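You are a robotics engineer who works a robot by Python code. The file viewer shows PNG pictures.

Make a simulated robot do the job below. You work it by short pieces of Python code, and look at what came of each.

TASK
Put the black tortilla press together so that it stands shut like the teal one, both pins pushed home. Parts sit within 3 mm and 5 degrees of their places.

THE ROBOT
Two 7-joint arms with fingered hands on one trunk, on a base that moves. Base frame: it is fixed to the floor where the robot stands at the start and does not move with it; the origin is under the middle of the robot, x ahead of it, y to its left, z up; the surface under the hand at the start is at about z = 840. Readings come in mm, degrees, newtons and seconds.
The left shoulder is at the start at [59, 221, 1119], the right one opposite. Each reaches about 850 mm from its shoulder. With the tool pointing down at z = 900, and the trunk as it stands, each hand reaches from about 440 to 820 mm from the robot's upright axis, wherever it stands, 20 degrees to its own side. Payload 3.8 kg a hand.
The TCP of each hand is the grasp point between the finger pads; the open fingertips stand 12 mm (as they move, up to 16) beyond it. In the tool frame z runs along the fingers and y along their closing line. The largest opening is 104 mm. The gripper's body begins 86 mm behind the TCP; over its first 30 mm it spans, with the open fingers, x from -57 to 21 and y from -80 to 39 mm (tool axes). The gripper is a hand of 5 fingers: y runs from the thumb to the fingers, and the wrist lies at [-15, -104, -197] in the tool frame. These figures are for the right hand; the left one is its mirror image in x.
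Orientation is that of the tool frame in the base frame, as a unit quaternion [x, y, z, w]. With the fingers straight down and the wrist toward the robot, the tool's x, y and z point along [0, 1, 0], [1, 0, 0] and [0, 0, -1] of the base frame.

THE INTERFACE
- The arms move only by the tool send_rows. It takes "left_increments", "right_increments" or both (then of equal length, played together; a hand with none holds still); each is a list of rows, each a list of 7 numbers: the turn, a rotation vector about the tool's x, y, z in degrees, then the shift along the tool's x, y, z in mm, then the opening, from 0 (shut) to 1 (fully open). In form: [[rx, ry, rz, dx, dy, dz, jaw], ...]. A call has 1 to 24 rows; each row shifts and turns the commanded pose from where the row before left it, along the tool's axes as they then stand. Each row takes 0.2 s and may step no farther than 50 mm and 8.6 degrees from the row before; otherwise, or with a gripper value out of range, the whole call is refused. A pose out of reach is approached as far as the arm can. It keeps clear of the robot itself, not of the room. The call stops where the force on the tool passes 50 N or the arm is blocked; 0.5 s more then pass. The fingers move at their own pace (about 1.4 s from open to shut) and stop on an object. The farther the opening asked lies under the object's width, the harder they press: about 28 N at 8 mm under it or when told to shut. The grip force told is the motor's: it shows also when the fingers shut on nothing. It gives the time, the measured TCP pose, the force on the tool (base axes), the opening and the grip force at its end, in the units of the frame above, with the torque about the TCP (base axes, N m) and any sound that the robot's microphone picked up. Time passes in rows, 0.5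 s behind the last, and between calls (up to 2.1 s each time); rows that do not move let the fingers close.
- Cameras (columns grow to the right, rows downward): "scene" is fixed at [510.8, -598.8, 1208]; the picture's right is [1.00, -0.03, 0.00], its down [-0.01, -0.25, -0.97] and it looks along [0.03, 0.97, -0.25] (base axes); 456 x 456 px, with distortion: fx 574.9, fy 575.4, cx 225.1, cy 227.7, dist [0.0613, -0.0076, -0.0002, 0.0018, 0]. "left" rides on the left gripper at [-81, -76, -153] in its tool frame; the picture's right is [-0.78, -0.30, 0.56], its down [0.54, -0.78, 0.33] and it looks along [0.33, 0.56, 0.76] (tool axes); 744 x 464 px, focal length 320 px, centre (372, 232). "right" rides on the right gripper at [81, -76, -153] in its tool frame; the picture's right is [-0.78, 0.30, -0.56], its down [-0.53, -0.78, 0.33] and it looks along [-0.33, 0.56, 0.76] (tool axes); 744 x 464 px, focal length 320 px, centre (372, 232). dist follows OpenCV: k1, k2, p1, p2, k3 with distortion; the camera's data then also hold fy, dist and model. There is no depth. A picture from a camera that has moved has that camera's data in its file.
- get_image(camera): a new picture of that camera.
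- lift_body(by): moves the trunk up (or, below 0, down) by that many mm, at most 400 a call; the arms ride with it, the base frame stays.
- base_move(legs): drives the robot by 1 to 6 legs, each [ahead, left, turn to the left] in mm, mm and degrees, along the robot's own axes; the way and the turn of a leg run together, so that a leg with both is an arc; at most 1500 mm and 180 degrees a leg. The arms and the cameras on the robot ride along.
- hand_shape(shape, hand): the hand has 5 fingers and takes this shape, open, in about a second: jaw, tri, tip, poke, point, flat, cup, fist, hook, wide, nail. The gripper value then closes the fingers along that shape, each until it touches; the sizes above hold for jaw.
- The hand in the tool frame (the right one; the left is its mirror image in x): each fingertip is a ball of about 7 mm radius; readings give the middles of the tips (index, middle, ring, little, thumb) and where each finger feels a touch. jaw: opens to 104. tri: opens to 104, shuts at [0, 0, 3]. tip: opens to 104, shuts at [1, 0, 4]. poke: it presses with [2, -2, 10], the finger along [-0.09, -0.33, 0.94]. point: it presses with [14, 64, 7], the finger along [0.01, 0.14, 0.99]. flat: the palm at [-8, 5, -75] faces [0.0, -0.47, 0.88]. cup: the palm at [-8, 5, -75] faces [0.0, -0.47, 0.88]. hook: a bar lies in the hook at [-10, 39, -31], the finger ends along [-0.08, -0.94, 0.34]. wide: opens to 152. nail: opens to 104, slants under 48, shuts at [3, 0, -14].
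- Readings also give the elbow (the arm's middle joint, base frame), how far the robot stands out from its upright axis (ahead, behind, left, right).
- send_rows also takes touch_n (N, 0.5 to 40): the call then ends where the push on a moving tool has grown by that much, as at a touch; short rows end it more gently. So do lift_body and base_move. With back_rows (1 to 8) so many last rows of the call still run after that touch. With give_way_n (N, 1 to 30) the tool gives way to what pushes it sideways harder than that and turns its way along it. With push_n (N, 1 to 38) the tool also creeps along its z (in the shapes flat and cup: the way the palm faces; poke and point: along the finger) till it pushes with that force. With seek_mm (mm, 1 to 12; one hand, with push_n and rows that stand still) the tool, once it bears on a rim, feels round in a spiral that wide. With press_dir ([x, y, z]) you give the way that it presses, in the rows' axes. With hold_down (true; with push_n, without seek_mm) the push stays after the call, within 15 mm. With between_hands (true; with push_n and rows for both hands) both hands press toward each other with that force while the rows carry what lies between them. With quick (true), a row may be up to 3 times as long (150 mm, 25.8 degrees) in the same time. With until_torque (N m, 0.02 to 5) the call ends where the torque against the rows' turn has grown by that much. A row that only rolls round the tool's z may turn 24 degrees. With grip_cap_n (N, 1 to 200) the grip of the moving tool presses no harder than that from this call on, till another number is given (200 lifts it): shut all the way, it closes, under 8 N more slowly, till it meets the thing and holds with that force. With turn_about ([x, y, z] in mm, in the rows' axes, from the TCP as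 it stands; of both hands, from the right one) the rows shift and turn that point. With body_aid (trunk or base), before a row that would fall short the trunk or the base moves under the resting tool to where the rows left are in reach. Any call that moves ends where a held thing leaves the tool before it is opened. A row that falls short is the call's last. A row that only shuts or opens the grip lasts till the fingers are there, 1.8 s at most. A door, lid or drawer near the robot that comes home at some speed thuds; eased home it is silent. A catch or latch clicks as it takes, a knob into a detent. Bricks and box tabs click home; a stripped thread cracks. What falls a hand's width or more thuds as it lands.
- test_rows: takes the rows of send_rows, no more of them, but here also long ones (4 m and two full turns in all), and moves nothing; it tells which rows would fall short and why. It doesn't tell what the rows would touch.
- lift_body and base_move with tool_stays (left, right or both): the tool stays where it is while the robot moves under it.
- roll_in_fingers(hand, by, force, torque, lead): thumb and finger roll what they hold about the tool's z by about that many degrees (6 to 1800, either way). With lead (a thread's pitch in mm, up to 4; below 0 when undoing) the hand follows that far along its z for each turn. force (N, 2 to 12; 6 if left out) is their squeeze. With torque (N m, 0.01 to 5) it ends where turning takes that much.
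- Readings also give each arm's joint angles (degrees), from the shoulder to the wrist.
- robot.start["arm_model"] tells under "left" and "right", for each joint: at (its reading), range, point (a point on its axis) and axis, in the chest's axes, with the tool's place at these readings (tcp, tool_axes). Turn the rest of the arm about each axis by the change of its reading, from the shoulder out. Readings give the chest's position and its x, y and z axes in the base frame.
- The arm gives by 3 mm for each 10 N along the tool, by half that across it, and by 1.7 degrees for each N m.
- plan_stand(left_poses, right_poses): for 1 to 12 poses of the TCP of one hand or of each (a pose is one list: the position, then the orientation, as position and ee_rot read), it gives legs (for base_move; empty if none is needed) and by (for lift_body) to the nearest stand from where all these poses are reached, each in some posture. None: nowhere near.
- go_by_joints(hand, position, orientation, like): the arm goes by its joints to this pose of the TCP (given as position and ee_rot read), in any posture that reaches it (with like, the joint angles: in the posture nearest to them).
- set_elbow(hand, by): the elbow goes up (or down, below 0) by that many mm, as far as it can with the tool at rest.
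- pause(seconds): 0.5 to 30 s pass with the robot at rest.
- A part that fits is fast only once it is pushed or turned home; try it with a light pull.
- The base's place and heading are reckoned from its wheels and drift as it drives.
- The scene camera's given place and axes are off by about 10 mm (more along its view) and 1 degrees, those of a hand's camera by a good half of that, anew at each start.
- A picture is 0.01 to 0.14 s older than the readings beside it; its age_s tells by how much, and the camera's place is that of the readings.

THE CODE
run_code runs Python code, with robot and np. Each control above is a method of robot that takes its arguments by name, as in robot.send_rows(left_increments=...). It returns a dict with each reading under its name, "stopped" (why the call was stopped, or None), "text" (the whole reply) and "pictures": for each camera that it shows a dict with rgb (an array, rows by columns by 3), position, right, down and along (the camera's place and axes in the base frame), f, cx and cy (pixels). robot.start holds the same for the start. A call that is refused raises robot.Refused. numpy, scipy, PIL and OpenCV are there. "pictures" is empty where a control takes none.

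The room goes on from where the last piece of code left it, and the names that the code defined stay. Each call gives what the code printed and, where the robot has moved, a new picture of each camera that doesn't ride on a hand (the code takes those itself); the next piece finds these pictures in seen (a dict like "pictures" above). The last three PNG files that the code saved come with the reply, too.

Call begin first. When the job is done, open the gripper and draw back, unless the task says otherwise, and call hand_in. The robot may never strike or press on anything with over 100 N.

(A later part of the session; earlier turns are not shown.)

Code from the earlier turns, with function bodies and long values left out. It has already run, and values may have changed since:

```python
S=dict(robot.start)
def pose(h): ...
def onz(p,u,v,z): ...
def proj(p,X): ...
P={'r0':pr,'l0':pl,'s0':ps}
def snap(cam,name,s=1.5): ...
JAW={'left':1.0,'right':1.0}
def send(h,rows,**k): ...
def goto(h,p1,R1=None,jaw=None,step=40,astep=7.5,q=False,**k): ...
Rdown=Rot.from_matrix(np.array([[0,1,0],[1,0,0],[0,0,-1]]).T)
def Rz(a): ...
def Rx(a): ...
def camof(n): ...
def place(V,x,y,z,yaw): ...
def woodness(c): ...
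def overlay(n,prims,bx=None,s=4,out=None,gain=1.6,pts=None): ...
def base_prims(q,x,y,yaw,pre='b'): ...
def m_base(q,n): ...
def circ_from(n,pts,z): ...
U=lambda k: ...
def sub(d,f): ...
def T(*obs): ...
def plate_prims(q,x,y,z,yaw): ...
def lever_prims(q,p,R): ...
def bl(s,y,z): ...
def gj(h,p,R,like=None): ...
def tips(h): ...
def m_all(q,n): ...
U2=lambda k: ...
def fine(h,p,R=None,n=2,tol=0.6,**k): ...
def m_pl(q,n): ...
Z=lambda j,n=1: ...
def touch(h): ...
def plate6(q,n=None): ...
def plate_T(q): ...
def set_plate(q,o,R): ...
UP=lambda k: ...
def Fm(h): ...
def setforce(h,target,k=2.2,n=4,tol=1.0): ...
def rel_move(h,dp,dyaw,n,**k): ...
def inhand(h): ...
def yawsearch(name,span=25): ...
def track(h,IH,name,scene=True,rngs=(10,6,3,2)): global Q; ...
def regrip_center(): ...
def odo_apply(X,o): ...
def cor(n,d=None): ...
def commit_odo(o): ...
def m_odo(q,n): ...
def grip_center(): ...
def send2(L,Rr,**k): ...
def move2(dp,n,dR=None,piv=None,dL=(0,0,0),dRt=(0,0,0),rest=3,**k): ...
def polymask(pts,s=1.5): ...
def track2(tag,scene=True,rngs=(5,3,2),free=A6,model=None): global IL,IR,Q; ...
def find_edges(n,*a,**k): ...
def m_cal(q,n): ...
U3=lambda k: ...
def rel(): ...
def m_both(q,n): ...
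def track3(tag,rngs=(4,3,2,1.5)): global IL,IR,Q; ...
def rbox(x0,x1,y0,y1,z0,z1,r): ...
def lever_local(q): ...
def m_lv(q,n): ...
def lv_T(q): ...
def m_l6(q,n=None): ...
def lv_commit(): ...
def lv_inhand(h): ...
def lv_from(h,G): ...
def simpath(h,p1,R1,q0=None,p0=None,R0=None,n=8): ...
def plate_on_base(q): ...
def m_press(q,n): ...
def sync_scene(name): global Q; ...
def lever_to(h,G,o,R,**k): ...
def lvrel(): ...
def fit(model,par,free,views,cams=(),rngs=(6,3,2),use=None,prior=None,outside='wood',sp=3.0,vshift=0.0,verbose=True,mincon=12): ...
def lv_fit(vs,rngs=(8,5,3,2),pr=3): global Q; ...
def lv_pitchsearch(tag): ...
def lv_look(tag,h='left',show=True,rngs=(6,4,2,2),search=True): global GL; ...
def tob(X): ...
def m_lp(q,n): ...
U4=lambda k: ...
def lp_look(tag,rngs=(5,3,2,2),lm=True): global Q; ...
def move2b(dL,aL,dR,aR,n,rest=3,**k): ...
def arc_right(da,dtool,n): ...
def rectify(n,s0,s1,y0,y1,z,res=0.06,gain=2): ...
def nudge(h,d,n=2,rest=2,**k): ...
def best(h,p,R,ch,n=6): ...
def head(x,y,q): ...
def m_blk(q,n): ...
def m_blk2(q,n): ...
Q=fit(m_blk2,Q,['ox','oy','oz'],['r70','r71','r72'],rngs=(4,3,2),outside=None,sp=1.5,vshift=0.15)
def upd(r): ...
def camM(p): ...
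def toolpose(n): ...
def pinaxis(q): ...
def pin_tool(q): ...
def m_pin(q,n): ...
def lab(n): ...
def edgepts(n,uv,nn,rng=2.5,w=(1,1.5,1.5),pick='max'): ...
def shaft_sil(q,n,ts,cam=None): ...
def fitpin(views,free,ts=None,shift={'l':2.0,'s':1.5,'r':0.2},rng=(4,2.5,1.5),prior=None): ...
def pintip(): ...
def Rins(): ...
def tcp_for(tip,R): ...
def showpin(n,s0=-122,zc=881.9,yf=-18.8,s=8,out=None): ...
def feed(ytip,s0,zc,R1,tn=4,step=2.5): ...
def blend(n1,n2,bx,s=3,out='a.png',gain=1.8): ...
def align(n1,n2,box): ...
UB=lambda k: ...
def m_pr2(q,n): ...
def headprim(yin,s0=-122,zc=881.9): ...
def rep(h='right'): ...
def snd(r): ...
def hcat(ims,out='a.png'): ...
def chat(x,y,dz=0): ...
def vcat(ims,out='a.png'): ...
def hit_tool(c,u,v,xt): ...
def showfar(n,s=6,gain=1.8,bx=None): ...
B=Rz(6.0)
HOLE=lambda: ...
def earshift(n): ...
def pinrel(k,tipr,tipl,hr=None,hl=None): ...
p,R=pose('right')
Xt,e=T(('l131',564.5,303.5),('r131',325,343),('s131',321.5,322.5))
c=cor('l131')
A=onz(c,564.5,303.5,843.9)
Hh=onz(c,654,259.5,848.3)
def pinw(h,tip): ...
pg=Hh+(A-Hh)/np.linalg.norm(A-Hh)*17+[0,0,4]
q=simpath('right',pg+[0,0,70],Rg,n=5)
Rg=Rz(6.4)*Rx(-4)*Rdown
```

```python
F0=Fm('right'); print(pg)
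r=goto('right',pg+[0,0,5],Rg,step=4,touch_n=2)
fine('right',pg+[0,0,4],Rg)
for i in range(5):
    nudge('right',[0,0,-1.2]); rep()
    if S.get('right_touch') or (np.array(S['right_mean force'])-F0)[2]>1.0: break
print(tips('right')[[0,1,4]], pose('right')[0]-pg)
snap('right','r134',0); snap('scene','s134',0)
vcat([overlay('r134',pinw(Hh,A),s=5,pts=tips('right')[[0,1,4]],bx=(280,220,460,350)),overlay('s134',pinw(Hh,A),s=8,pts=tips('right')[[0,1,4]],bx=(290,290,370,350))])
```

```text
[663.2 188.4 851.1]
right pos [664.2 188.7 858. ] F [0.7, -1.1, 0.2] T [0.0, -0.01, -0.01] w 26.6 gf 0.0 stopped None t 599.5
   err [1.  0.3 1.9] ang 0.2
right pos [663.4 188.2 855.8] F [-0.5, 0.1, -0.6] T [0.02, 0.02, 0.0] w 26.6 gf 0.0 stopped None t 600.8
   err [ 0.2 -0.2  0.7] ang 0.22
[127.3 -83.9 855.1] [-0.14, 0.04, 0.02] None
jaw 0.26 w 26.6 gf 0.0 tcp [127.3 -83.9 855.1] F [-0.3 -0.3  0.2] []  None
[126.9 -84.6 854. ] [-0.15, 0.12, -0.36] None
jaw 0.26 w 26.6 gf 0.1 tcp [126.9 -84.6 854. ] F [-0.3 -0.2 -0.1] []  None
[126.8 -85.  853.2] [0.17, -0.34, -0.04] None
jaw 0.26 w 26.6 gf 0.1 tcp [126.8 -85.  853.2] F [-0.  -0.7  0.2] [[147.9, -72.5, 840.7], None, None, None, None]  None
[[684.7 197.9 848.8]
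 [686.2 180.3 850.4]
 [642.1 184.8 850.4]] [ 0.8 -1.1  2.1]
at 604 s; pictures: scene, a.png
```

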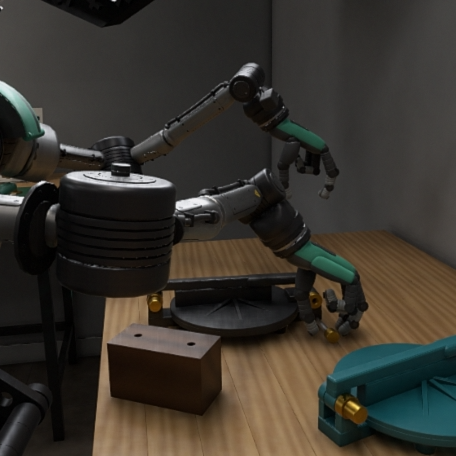

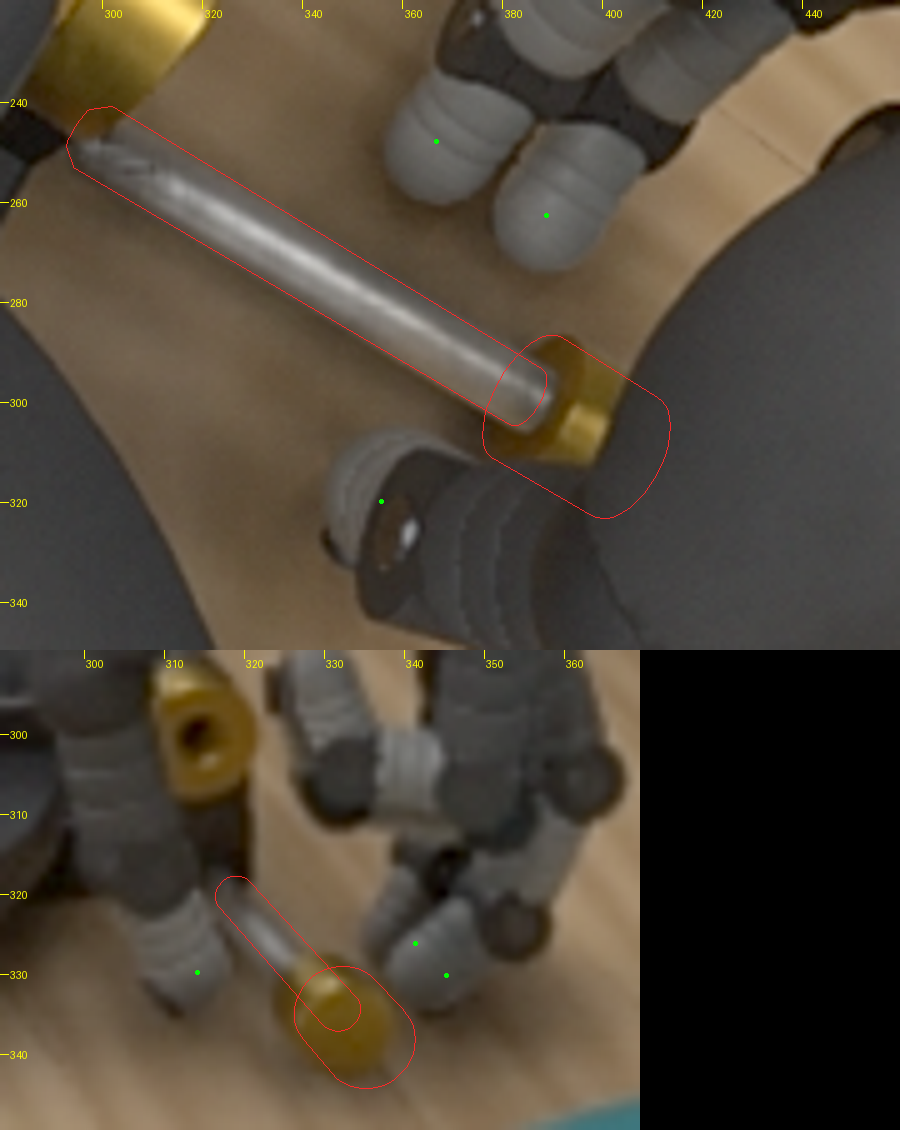

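```python
Rg=Rz(6.4)*Rx(-0.5)*Rdown
p,R=pose('right'); fine('right',np.array([pg[0],pg[1]+0.5,p[2]-1.4]),Rg,n=2); Fm('right'); rep(); print(tips('right')[[0,1,4]])
for j in [0.19,0.14]:
    send('right',Z(j,4),grip_cap_n=8); rep()
print(tips('right')[[0,1,4]]); touch('right')
```

```text
right pos [662.6 189.3 852. ] F [-1.9, 0.9, 3.3] T [0.05, 0.03, -0.03] w 27.0 gf 0.1 stopped None t 604.9
   err [-0.6  0.4  0.2] ang 0.17
jaw 0.26 w 27.5 gf 0.1 tcp [125.4 -83.2 852. ] F [-0.6  0.6  3.4] [[146.3, -70.0, 839.6], None, None, None, [100.1, -79.0, 840.4]]  None
[[681.8 200.6 848.2]
 [684.5 182.1 848.5]
 [640.5 186.7 849.2]]
jaw 0.19 w 19.0 gf 8.4 tcp [125.9 -85.4 849.9] F [-0.9  0.3  2.4] [None, [132.4, -94.8, 848.6], None, None, [125.0, -83.8, 846.5]]  stopped in row 2 (right hand): the held thing left the tool; the commanded pose is now the measured one
jaw 0.14 w 9.4 gf 0.9 tcp [126.3 -83.7 852.2] F [-0.3 -0.2  1.6] [[137.4, -75.2, 840.6], None, None, None, [123.2, -84.0, 848.0]]  None
[[673.2 198.4 848.1]
 [677.  182.6 849.8]
 [653.8 188.1 850.2]]
right tips [[8.7, 10.8, 4.0], [-7.5, 12.8, 2.5], [-24.2, -4.1, -61.8], [-36.4, -6.6, -68.1], [0.6, -9.6, 2.0]] touch [[8.5, 11.1, 11.5], None, None, None, [-0.3, -3.1, 4.2]]
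at 608 s; pictures: scene
```

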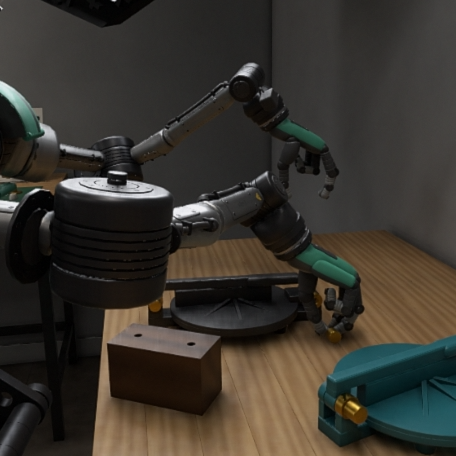

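```python
snap('right','r135',0); snap('scene','s135',0)
vcat([overlay('r135',pinw(Hh,A),s=5,pts=tips('right')[[0,1,4]],bx=(280,220,460,350)),overlay('s135',pinw(Hh,A),s=8,pts=tips('right')[[0,1,4]],bx=(290,290,370,350))])
```

```text
at 608 s; pictures: a.png
```

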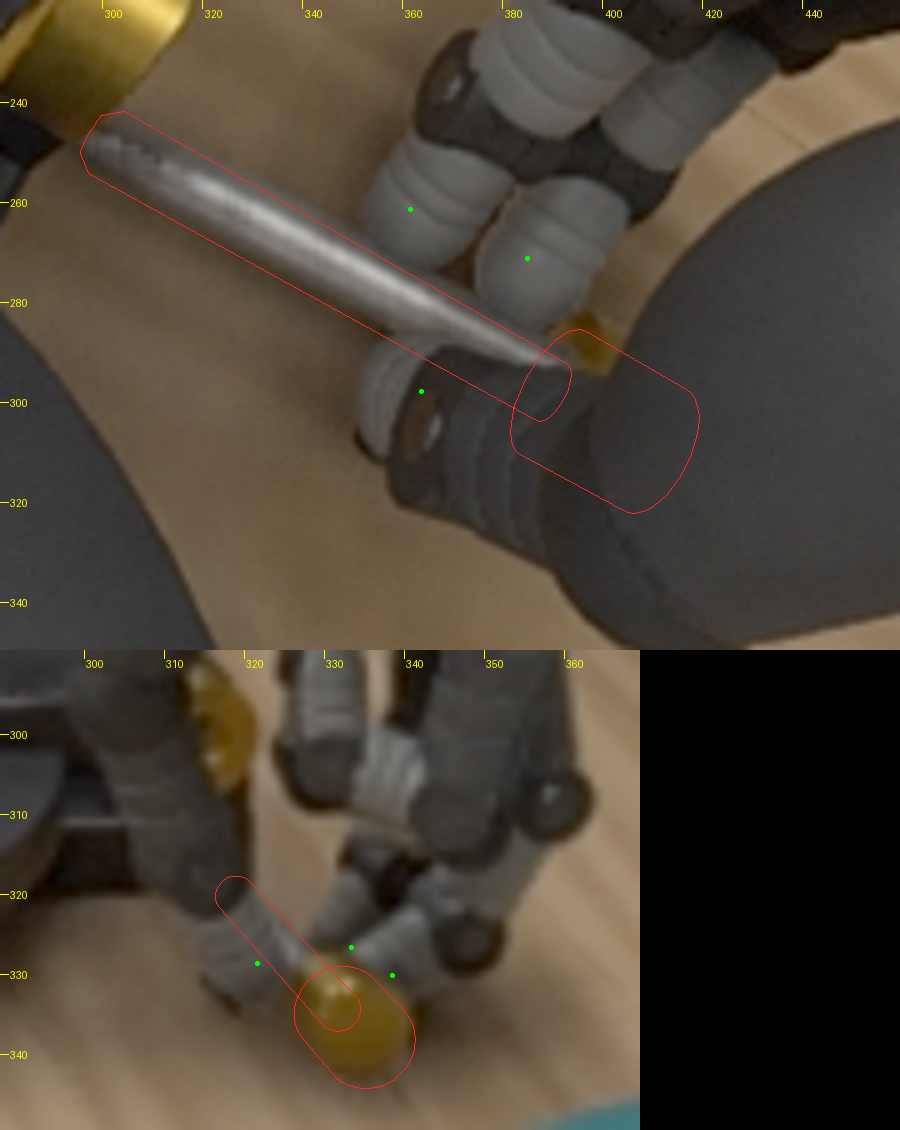

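```python
for j in [0.07,0.02]:
    send('right',Z(j,5)); rep(); touch('right')
```

```text
jaw 0.07 w 6.6 gf 1.7 tcp [126.3 -83.7 852.2] F [ 0.2 -0.3  2.7] [[131.8, -76.6, 845.9], [131.6, -92.6, 848.6], None, None, [118.9, -82.0, 844.3]]  None
right tips [[8.8, 10.1, 4.5], [-9.7, 11.1, 3.8], [-24.9, -6.4, -60.7], [-35.4, -6.7, -64.9], [0.1, -9.9, 2.9]] touch [[7.1, 5.5, 6.2], [-9.0, 5.2, 3.7], None, None, [1.8, -7.4, 7.9]]
jaw 0.02 w 7.6 gf 7.6 tcp [126.1 -83.7 851.7] F [ 0.2 -0.   2.5] [[129.7, -75.5, 847.4], [130.8, -92.2, 848.1], None, None, [121.0, -82.1, 847.8]]  None
right tips [[7.8, 9.1, 2.6], [-8.0, 10.2, 2.6], [-25.1, -5.0, -64.9], [-36.9, -6.4, -70.8], [0.0, -9.1, 2.3]] touch [[8.2, 3.6, 4.2], [-8.5, 4.6, 3.7], None, None, [1.7, -5.1, 3.9]]
at 611 s; pictures: scene
```

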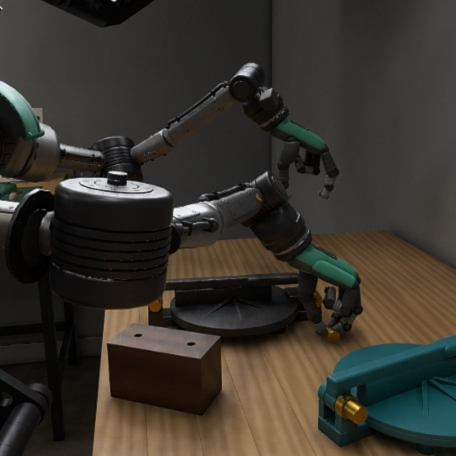

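```python
nudge('right',[0,0,7],n=3); rep(); touch('right')
snap('right','r136',0); snap('scene','s136',0)
vcat([overlay('r136',pinw(Hh,A),s=5,pts=tips('right')[[0,1,4]],bx=(280,220,460,350)),overlay('s136',pinw(Hh,A),s=8,pts=tips('right')[[0,1,4]],bx=(290,290,370,350))])
```

```text
[127.1 -83.3 858. ] [-0.13, -0.3, -0.59] None
jaw 0.02 w 7.5 gf 7.9 tcp [127.1 -83.3 858. ] F [-0.3 -0.6 -0.4] [[131.5, -75.2, 852.9], [130.9, -91.5, 854.2], None, None, [123.7, -83.1, 855.0]]  None
right tips [[7.8, 9.1, 2.6], [-7.1, 9.3, 3.5], [-24.9, -3.8, -64.7], [-36.9, -6.4, -70.8], [0.0, -9.1, 2.3]] touch [[8.1, 4.5, 5.0], [-8.2, 3.8, 3.9], None, None, [0.3, -3.4, 3.0]]
at 612 s; pictures: scene, a.png
```

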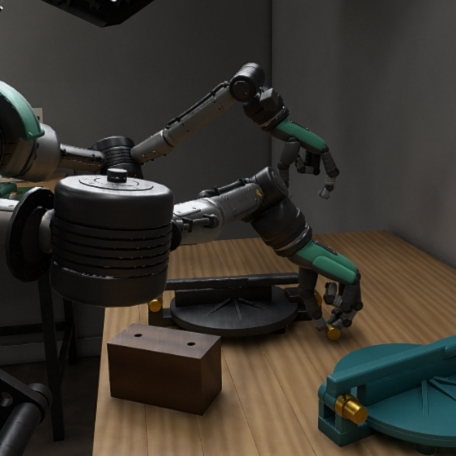

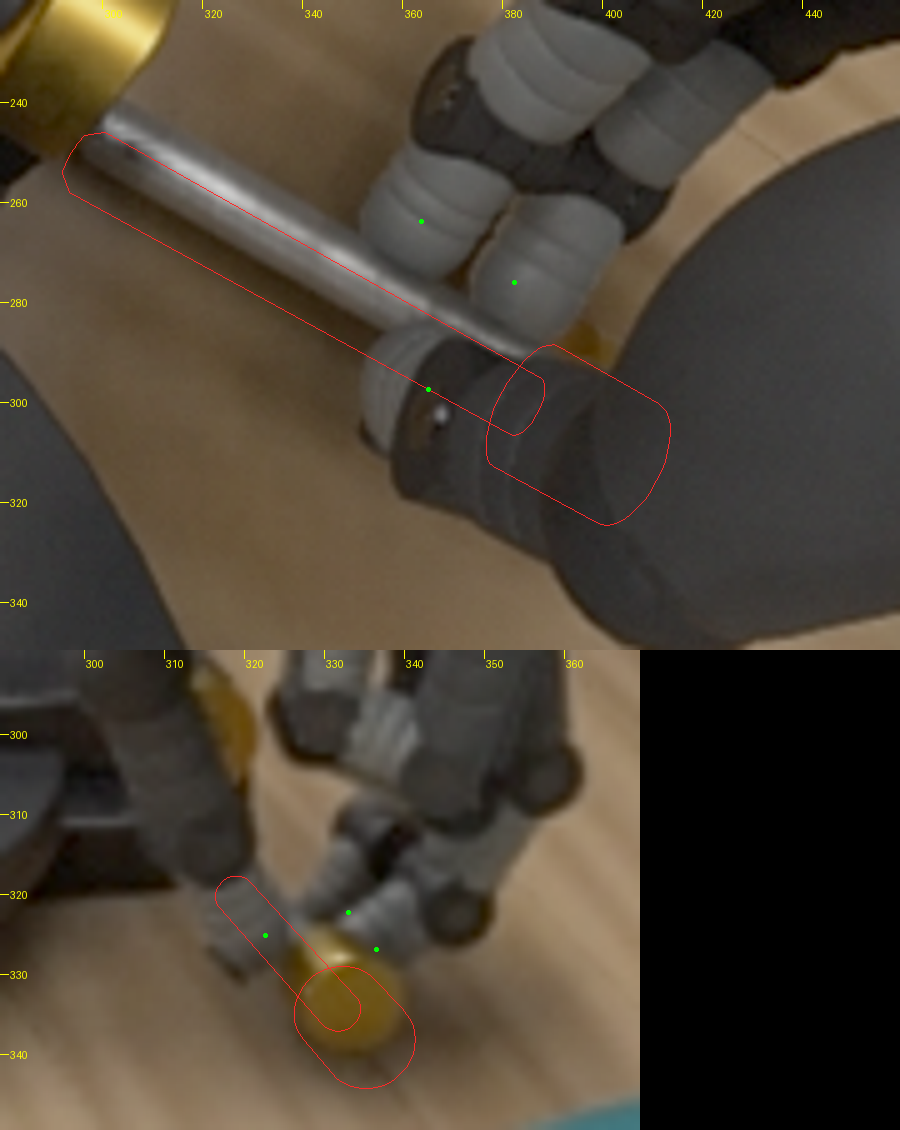

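```python
r=goto('right',bl(127,-95,878),Rg,step=4,touch_n=3)
Rg2=Rz(38)*Rx(-0.5)*Rdown
r=goto('right',bl(130,-97,878),Rg2,step=4,astep=3); touch('right')
snap('right','r137',0); snap('scene','s137',0)
Q.update(pth=86,pph=2,phx=-17.5,phy=0,phz=3.0,pL=62.8)
vcat([overlay('r137',m_pin(Q,'r137'),s=5,pts=tips('right')[[0,1,4]],bx=(270,210,450,330)),overlay('s137',m_pin(Q,'s137'),s=10,pts=tips('right')[[0,1,4]],bx=(285,285,365,335))])
```

```text
right pos [665.5 175.1 876.8] F [-0.7, 0.8, 0.1] T [0.01, -0.01, 0.01] w 8.2 gf 7.6 stopped None t 613.3
   err [ 0.3 -2.3 -1.2] ang 0.2
right pos [668.4 176.8 879.2] F [0.1, 0.3, -0.3] T [-0.01, -0.02, 0.02] w 8.3 gf 8.1 stopped None t 615.8
   err [-0.   1.1  1.2] ang 0.3
right tips [[7.8, 9.1, 2.6], [-9.2, 8.9, 2.8], [-24.9, -3.8, -64.7], [-36.9, -6.4, -70.8], [0.0, -9.1, 2.3]] touch [[8.3, 3.8, 4.8], [-9.0, 4.1, 3.6], None, None, [-0.6, -2.9, 2.7]]
at 616 s; pictures: scene, a.png
```

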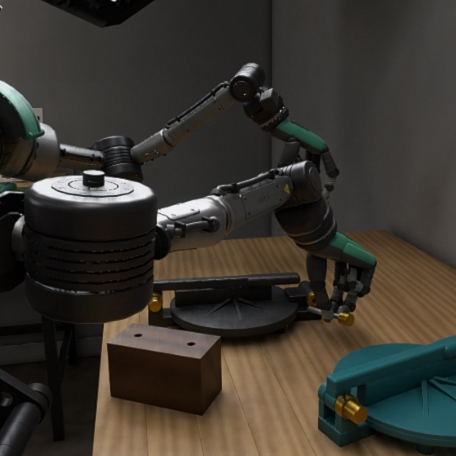

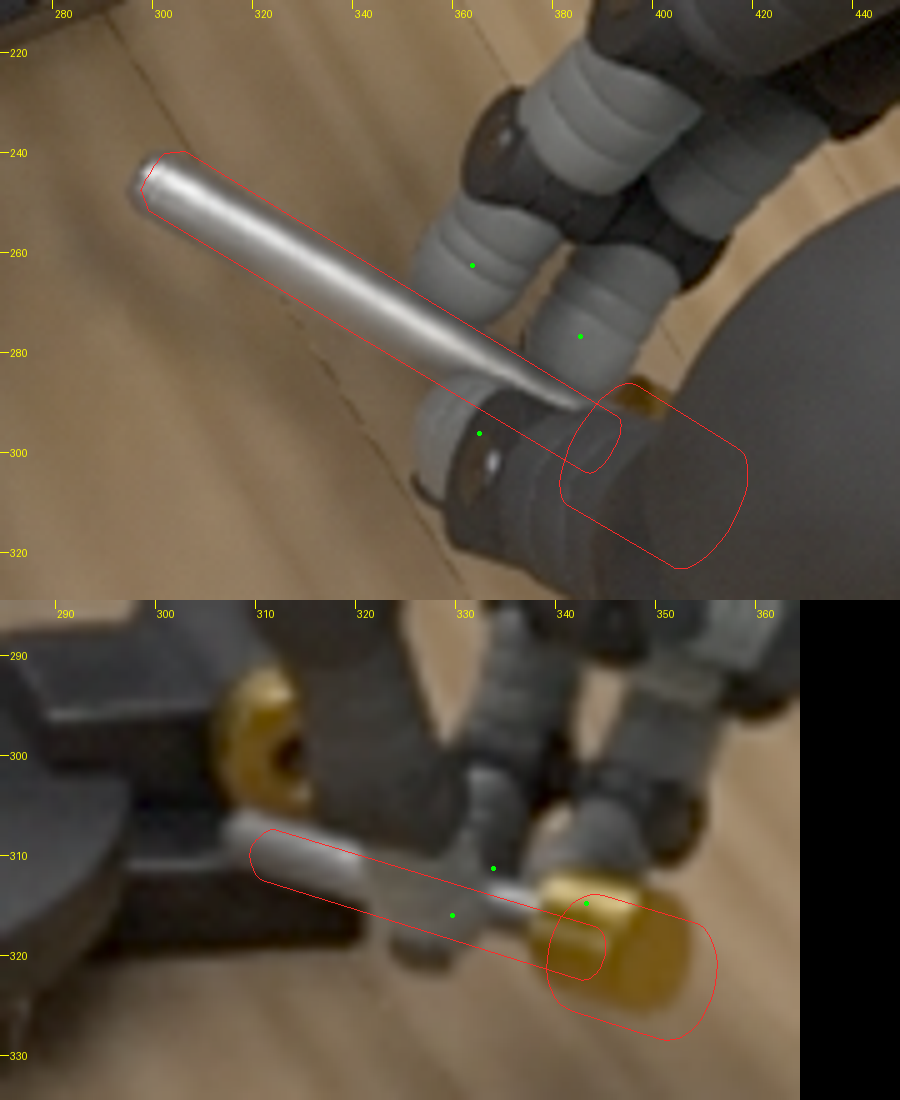

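```python
sh=np.array([-2.4,-2.3])
p,R=pose('right')
Xt,e=T(('r137',298,245),('s137',308.3-sh[0],308.3-sh[1])); print(R.inv().apply(Xt-p),e)
Q.update(pth=85,pph=2,phx=-16.7,phy=-0.2,phz=2.6,pL=62.8)
q=fitpin(['r137'],['pph','phy'],ts=np.linspace(36,59,14))
print(np.array([Q['phx'],Q['phy'],Q['phz']])+pinaxis(Q)[0]*Q['pL'])
vcat([overlay('r137',m_pin(Q,'r137'),s=5,bx=(270,210,450,330)),overlay('s137',{k:V+np.array(cor('s137')['right'])*sh[0]*1.45+np.array(cor('s137')['down'])*sh[1]*1.45 for k,V in m_pin(Q,'s137').items()},s=10,bx=(285,285,365,335))])
```

```text
[45.4  1.2 10.8] [0.7, 0.2]
{'pph': 1.68, 'phy': 0.13} {'r137': array([ 0., -0.])} {'r137': (15, np.float64(0.24))}
[45.8  2.   8.1]
at 616 s; pictures: a.png
```

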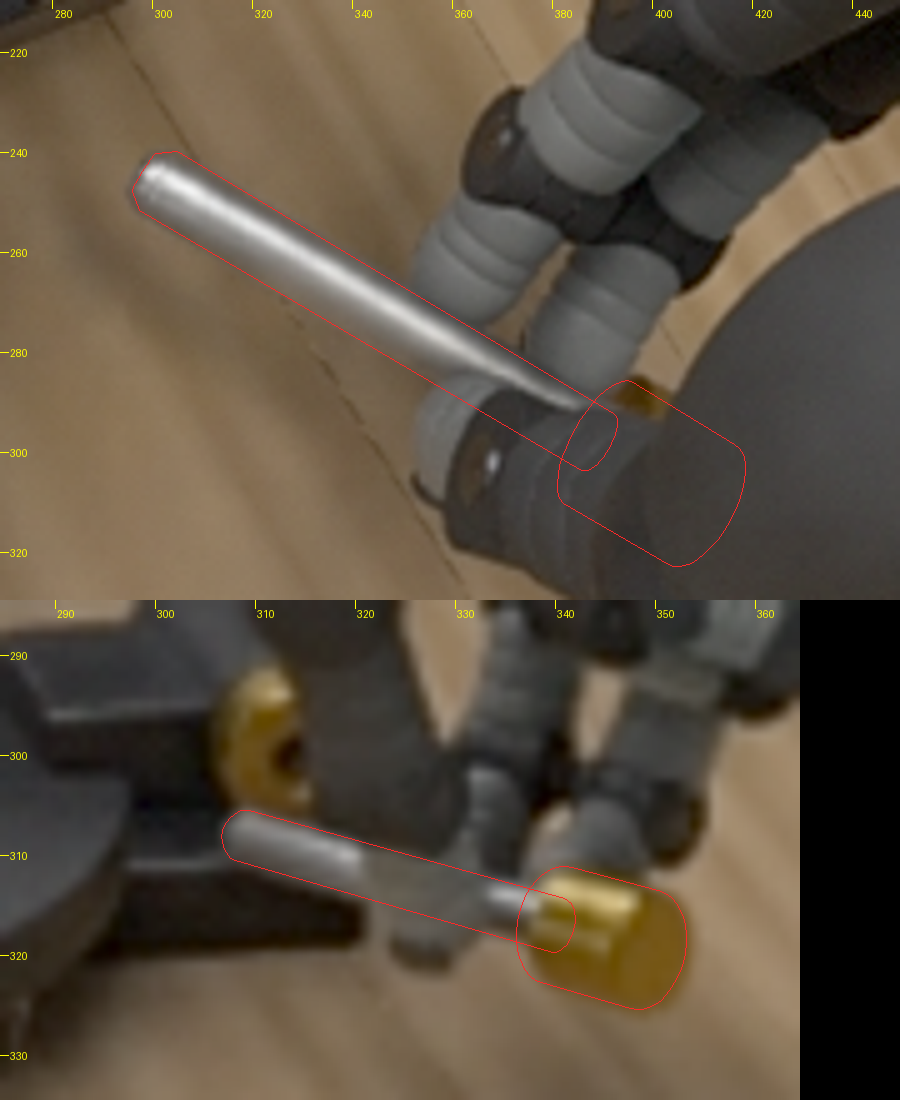

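```python
Q.update(pph=1.8,phy=0.0)
print(proj(cor('s137'),[HOLE()]), 'seen (313.6,299.7)', 'pin shift',sh)
R1=Rins(); r=goto('right',tcp_for(bl(122.3,-40,872),R1),R1,step=4,astep=3); fine('right',tcp_for(bl(122.3,-39,872),R1),R1); touch('right')
print(tob(pintip()[0]))
snap('right','r138',0); snap('scene','s138',0)
def showfar2(n,**k):
    d=base_prims(Q,Q['bx'],Q['by'],Q['byaw']); pr={'e':d['bfe1'],'e2':d['bfe2'],'l':m_press(Q,n)['plug']}; pr.update(m_pin(Q,n))
    return overlay(n,pr,out='a.png',gain=2,pts=[bl(122.3,y,871.6) for y in np.arange(-30.7,-111,-10)],**k)
vcat([showfar2('r138',s=4.5,bx=(190,150,420,320)),showfar2('s138',s=10,bx=(285,280,365,330))])
```

```text
[[315.3 301.2]] seen (313.6,299.7) pin shift [-2.4 -2.3]
right pos [659.3 186.4 875.6] F [-0.4, -0.6, -0.9] T [-0.01, 0.02, 0.03] w 8.3 gf 8.3 stopped None t 618.4
   err [ 0.2  1.  -0.4] ang 0.2
right pos [659.3 186.4 875.6] F [-0.4, -0.6, -0.9] T [-0.01, 0.02, 0.03] w 8.3 gf 8.3 stopped None t 618.4
   err [ 0.3  0.  -0.4] ang 0.24
right tips [[7.8, 9.1, 2.6], [-9.2, 8.9, 2.8], [-24.9, -3.8, -64.7], [-36.9, -6.4, -70.8], [0.0, -9.1, 2.3]] touch [[8.1, 4.4, 4.6], [-8.8, 4.1, 2.3], None, None, [0.2, -3.3, 3.1]]
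[122.5 -39.  871.4]
at 618 s; pictures: scene, a.png
```

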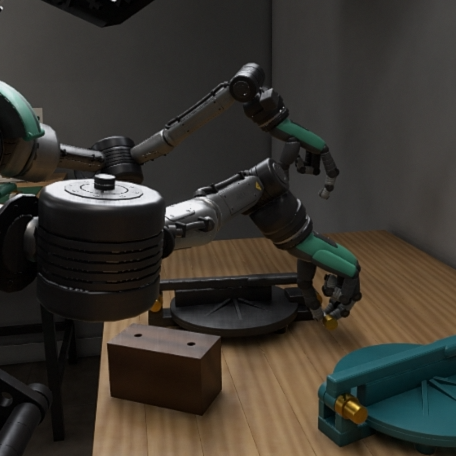

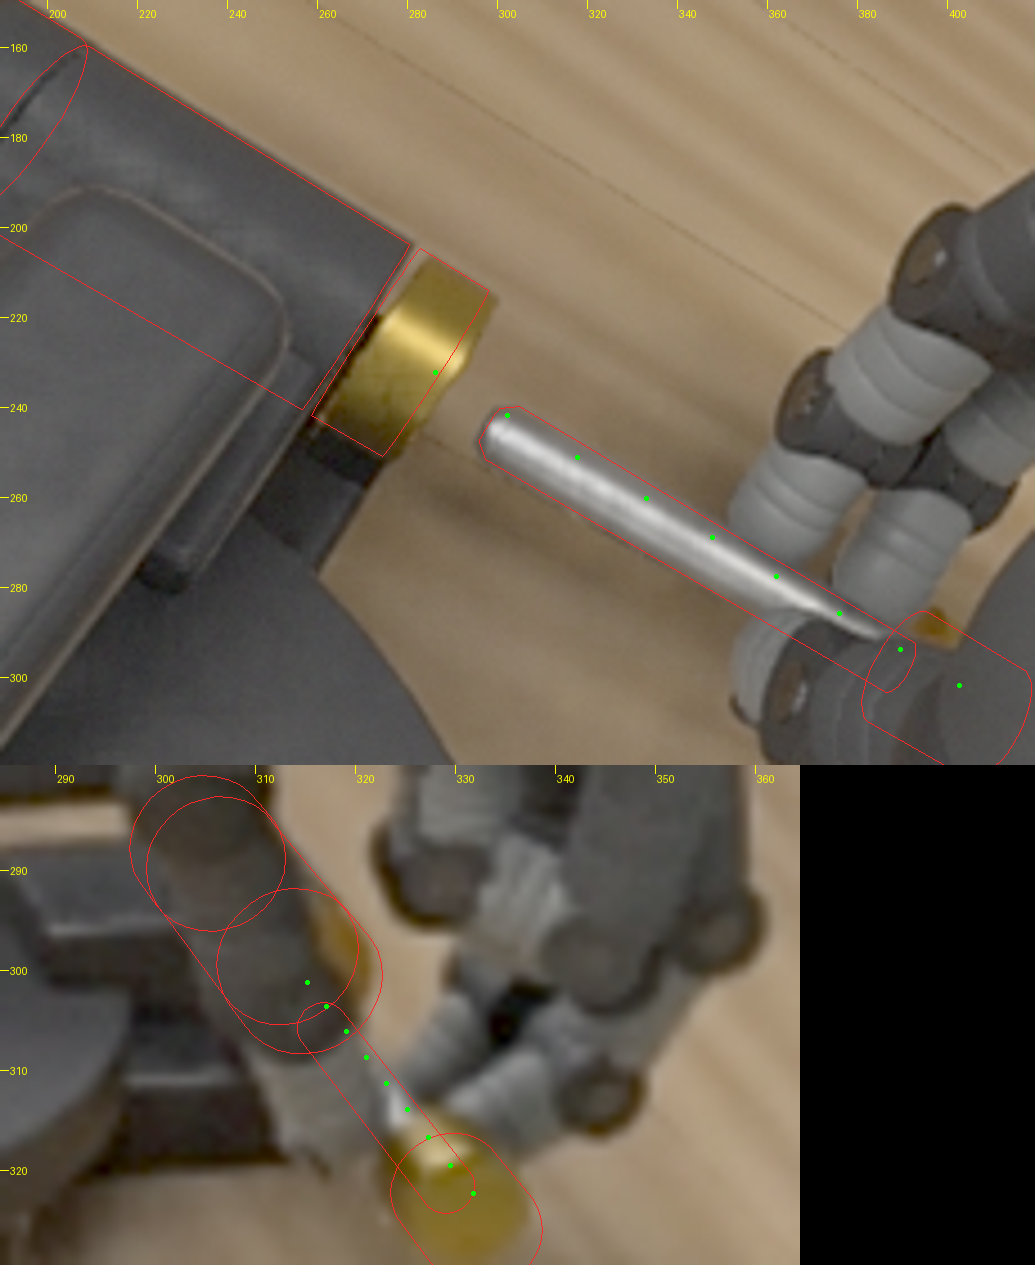

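```python
print(toolpose('r138')[0],pose('right')[0]); F0=Fm('right'); print(pose('right')[0],tob(pintip()[0]),B.inv().apply(pintip()[1]).round(3).tolist())
snap('right','r139',0); snap('scene','s139',0); print(toolpose('r139')[0])
print(earshift('r139'))
vcat([showfar2('r139',s=7,bx=(240,190,380,290)),showfar2('s139',s=12,bx=(300,285,350,335))])
```

```text
[658.2 185.7 872.9] [659.3 186.4 875.6]
[659.2 186.3 875.5] [122.3 -39.1 871.3] [-0.003, 1.0, -0.004]
[658.1 185.6 872.9]
[2.7 1.2]
at 619 s; pictures: scene, a.png
```

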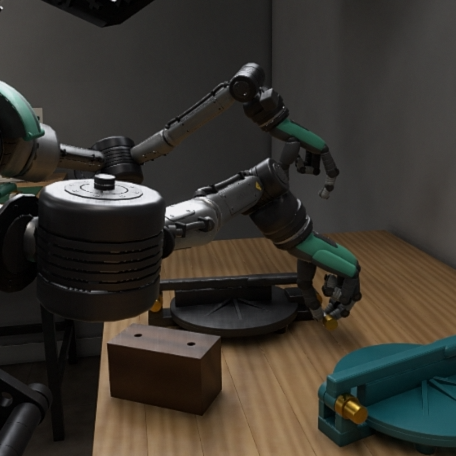

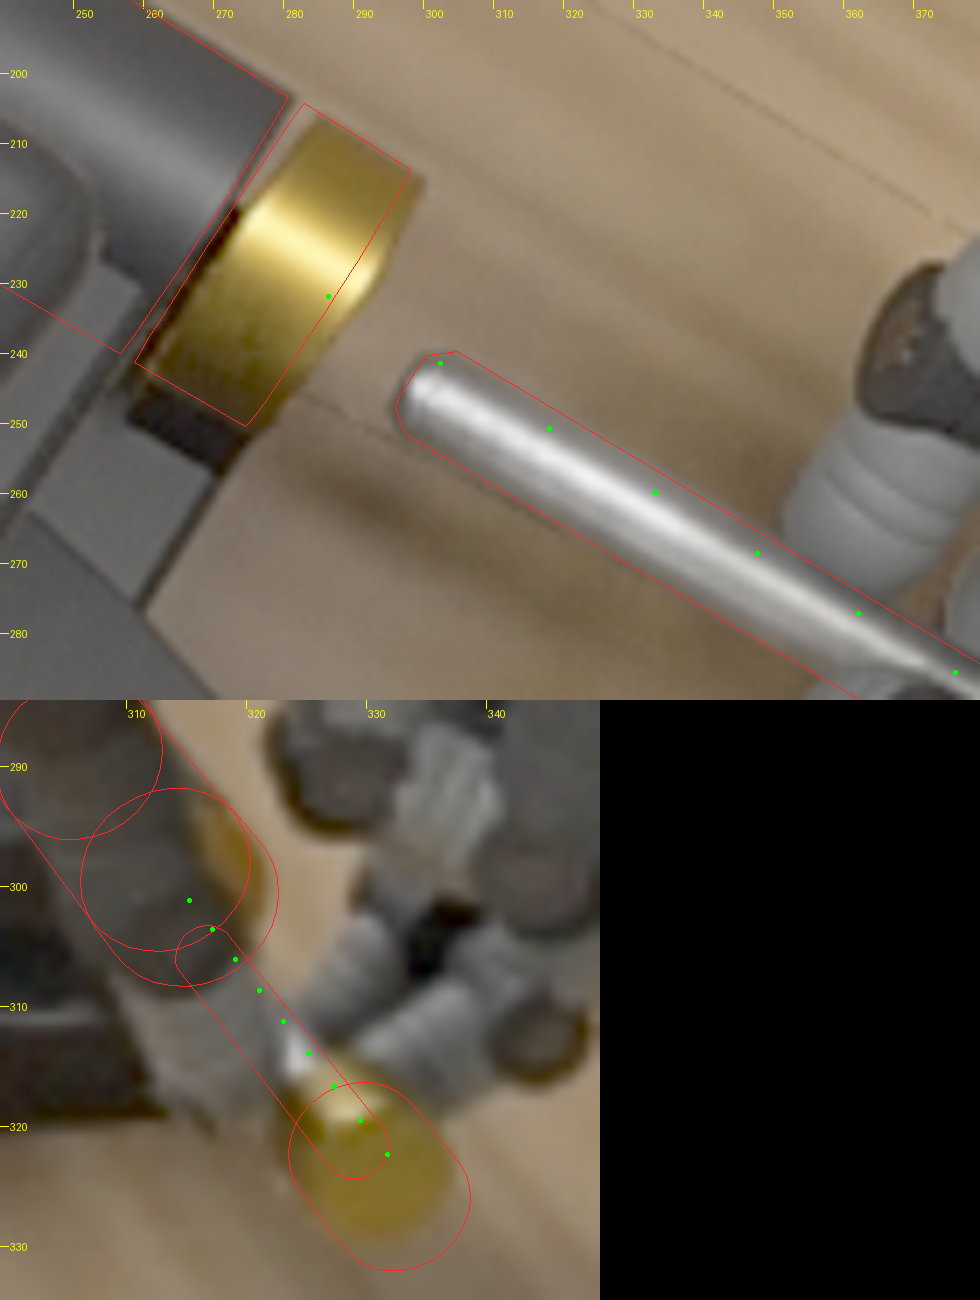

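```python
p,R=pose('right'); tp,tR=toolpose('r139'); off=R.inv().apply(tp-p); print(off,np.degrees((R.inv()*tR).as_rotvec()))
for k,o in zip(['phx','phy','phz'],off): Q[k]+=o
CR=R.inv().as_matrix()@camM(P['r139']); CP=R.inv().apply(P['r139']['position']-p)
print(tob(pintip()[0]))
S0,ZC=122.5,870.0
fine('right',tcp_for(bl(S0,-35.5,ZC),R1),R1,n=2,tol=0.5); Fm('right'); print(tob(pintip()[0]))
snap('right','r140',0); snap('scene','s140',0); print(earshift('r140'))
vcat([showfar2('r140',s=7,bx=(240,190,380,290)),showfar2('s140',s=12,bx=(300,285,350,335))])
```

```text
[-0.8 -1.2  2.5] [0.1 0.  0.1]
[121.2 -39.8 868.7]
right pos [658.7 191.2 878.5] F [-0.3, -0.5, -0.6] T [0.02, -0.01, 0.01] w 8.3 gf 7.6 stopped None t 620.3
   err [-1.3  0.6  1.9] ang 0.20
[121.2 -35.1 872. ]
[ 1.2 -0. ]
at 621 s; pictures: scene, a.png
```

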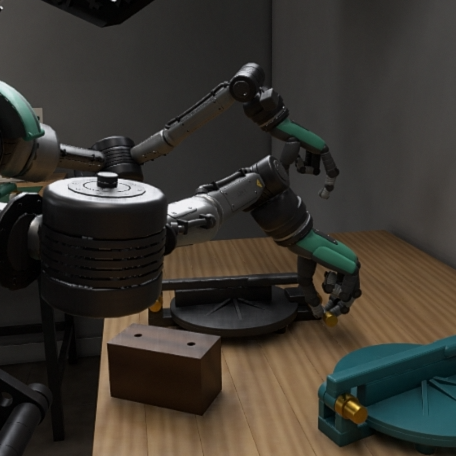

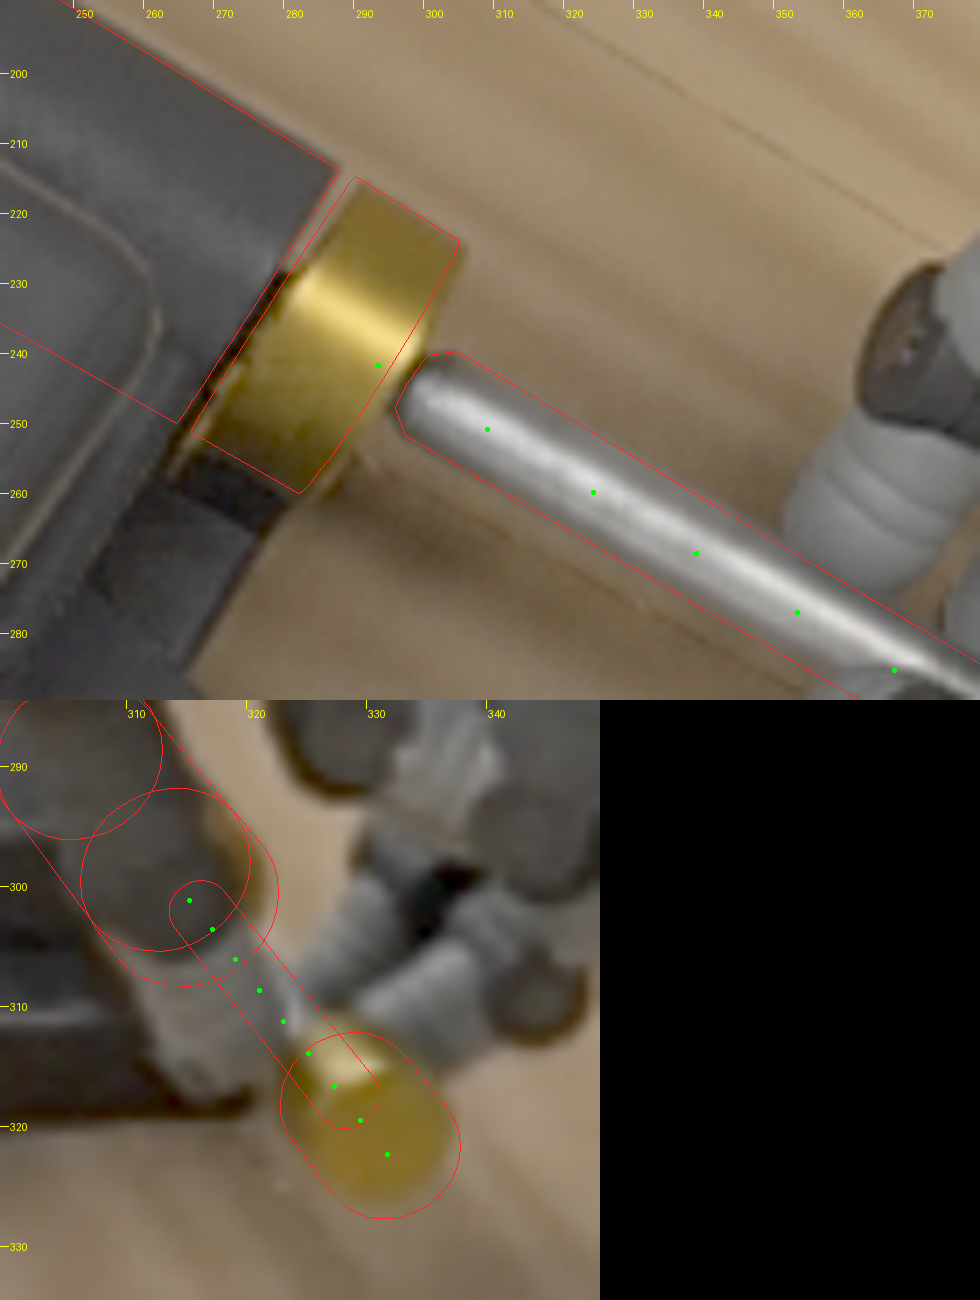

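```python
F0=Fm('right')
def push(d,tn=2.5,n=None,**k):
    p,R=pose('right'); v=R.inv().apply(B.apply(d)); n=n or max(1,int(np.ceil(np.linalg.norm(d)/1.5)))
    r=send('right',[[0,0,0,*(v/n).tolist(),JAW['right']]]*n,touch_n=tn,**k); stp=r['stopped']; s=snd(r)
    F=Fm('right'); print('tip',tob(pintip()[0]),'F',B.inv().apply(F-F0).round(1),'w',S['right_width'],'gf',S['right_gripper_force'],s,stp); return stp
for i in range(3):
    if push([0,4,0]): break
touch('right')
snap('right','r141',0); snap('scene','s141',0); print(earshift('r141'))
vcat([showfar2('r141',s=7,bx=(250,200,390,300)),showfar2('s141',s=12,bx=(300,285,350,335))])
```

```text
tip [122.9 -31.8 871. ] F [ 0.2 -0.2 -0.2] w 6.6 gf 7.8 [] None
tip [122.4 -26.8 871. ] F [ 0.  -0.1 -0.4] w 6.1 gf 8.3 [] None
tip [122.1 -23.4 871.7] F [-0.2  0.1 -0.2] w 5.8 gf 8.4 [] None
right tips [[7.8, 10.3, 4.1], [-9.5, 8.5, 3.4], [-24.9, -3.8, -64.7], [-36.9, -6.4, -70.8], [-0.1, -9.4, 2.2]] touch [[7.7, 4.5, 5.0], [-9.3, 4.6, 5.2], None, None, [-0.7, -2.8, 4.0]]
[3.3 0.6]
at 627 s; pictures: scene, a.png
```

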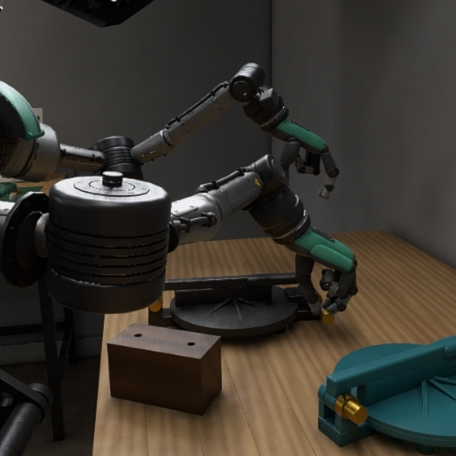

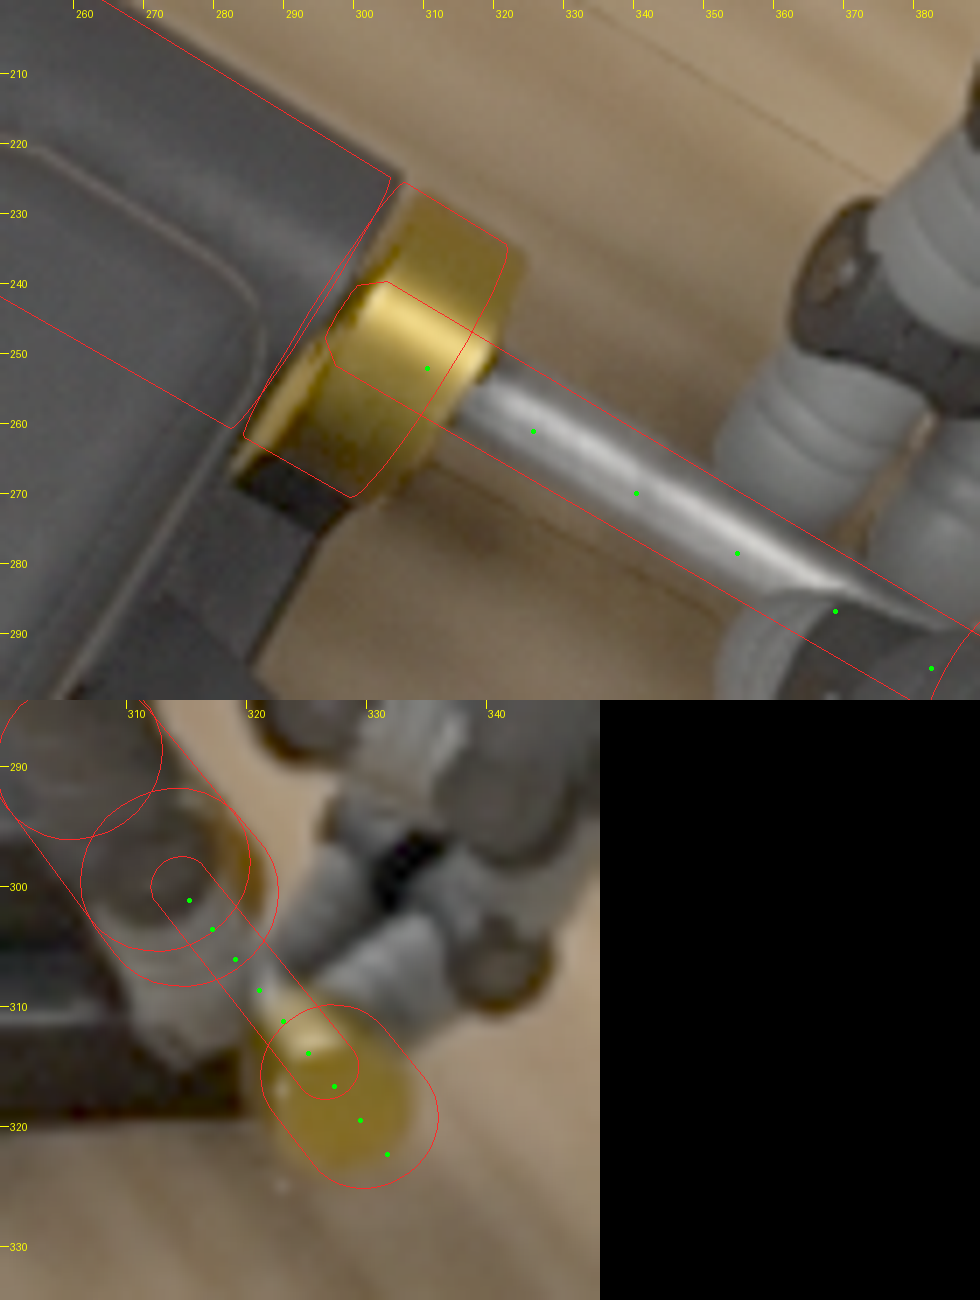

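```python
for i in range(4):
    if push([0,4.3,0],tn=3): break
touch('right')
snap('right','r142',0); snap('scene','s142',0)
vcat([showfar2('r142',s=7,bx=(270,210,410,310)),showfar2('s142',s=12,bx=(300,285,350,335))])
```

```text
tip [122.  -18.7 871.6] F [-0.8 -0.1 -0.4] w 5.8 gf 8.0 [] None
tip [121.9 -13.8 872. ] F [-0.2 -0.2 -0.1] w 5.8 gf 7.8 [] None
tip [123.3 -10.4 871.1] F [-0.4 -0.8 -0.4] w 6.5 gf 7.7 [] None
tip [123.   -6.6 872.4] F [-0.2 -3.7 -0.2] w 7.2 gf 7.0 [] None
right tips [[8.5, 8.8, 3.8], [-8.3, 8.9, 2.5], [-24.9, -3.8, -64.7], [-36.9, -6.4, -70.8], [-1.2, -8.4, 1.8]] touch [[7.8, 3.9, 4.9], [-9.1, 3.5, 3.7], None, None, [-1.4, -3.0, 3.9]]
at 634 s; pictures: scene, a.png
```

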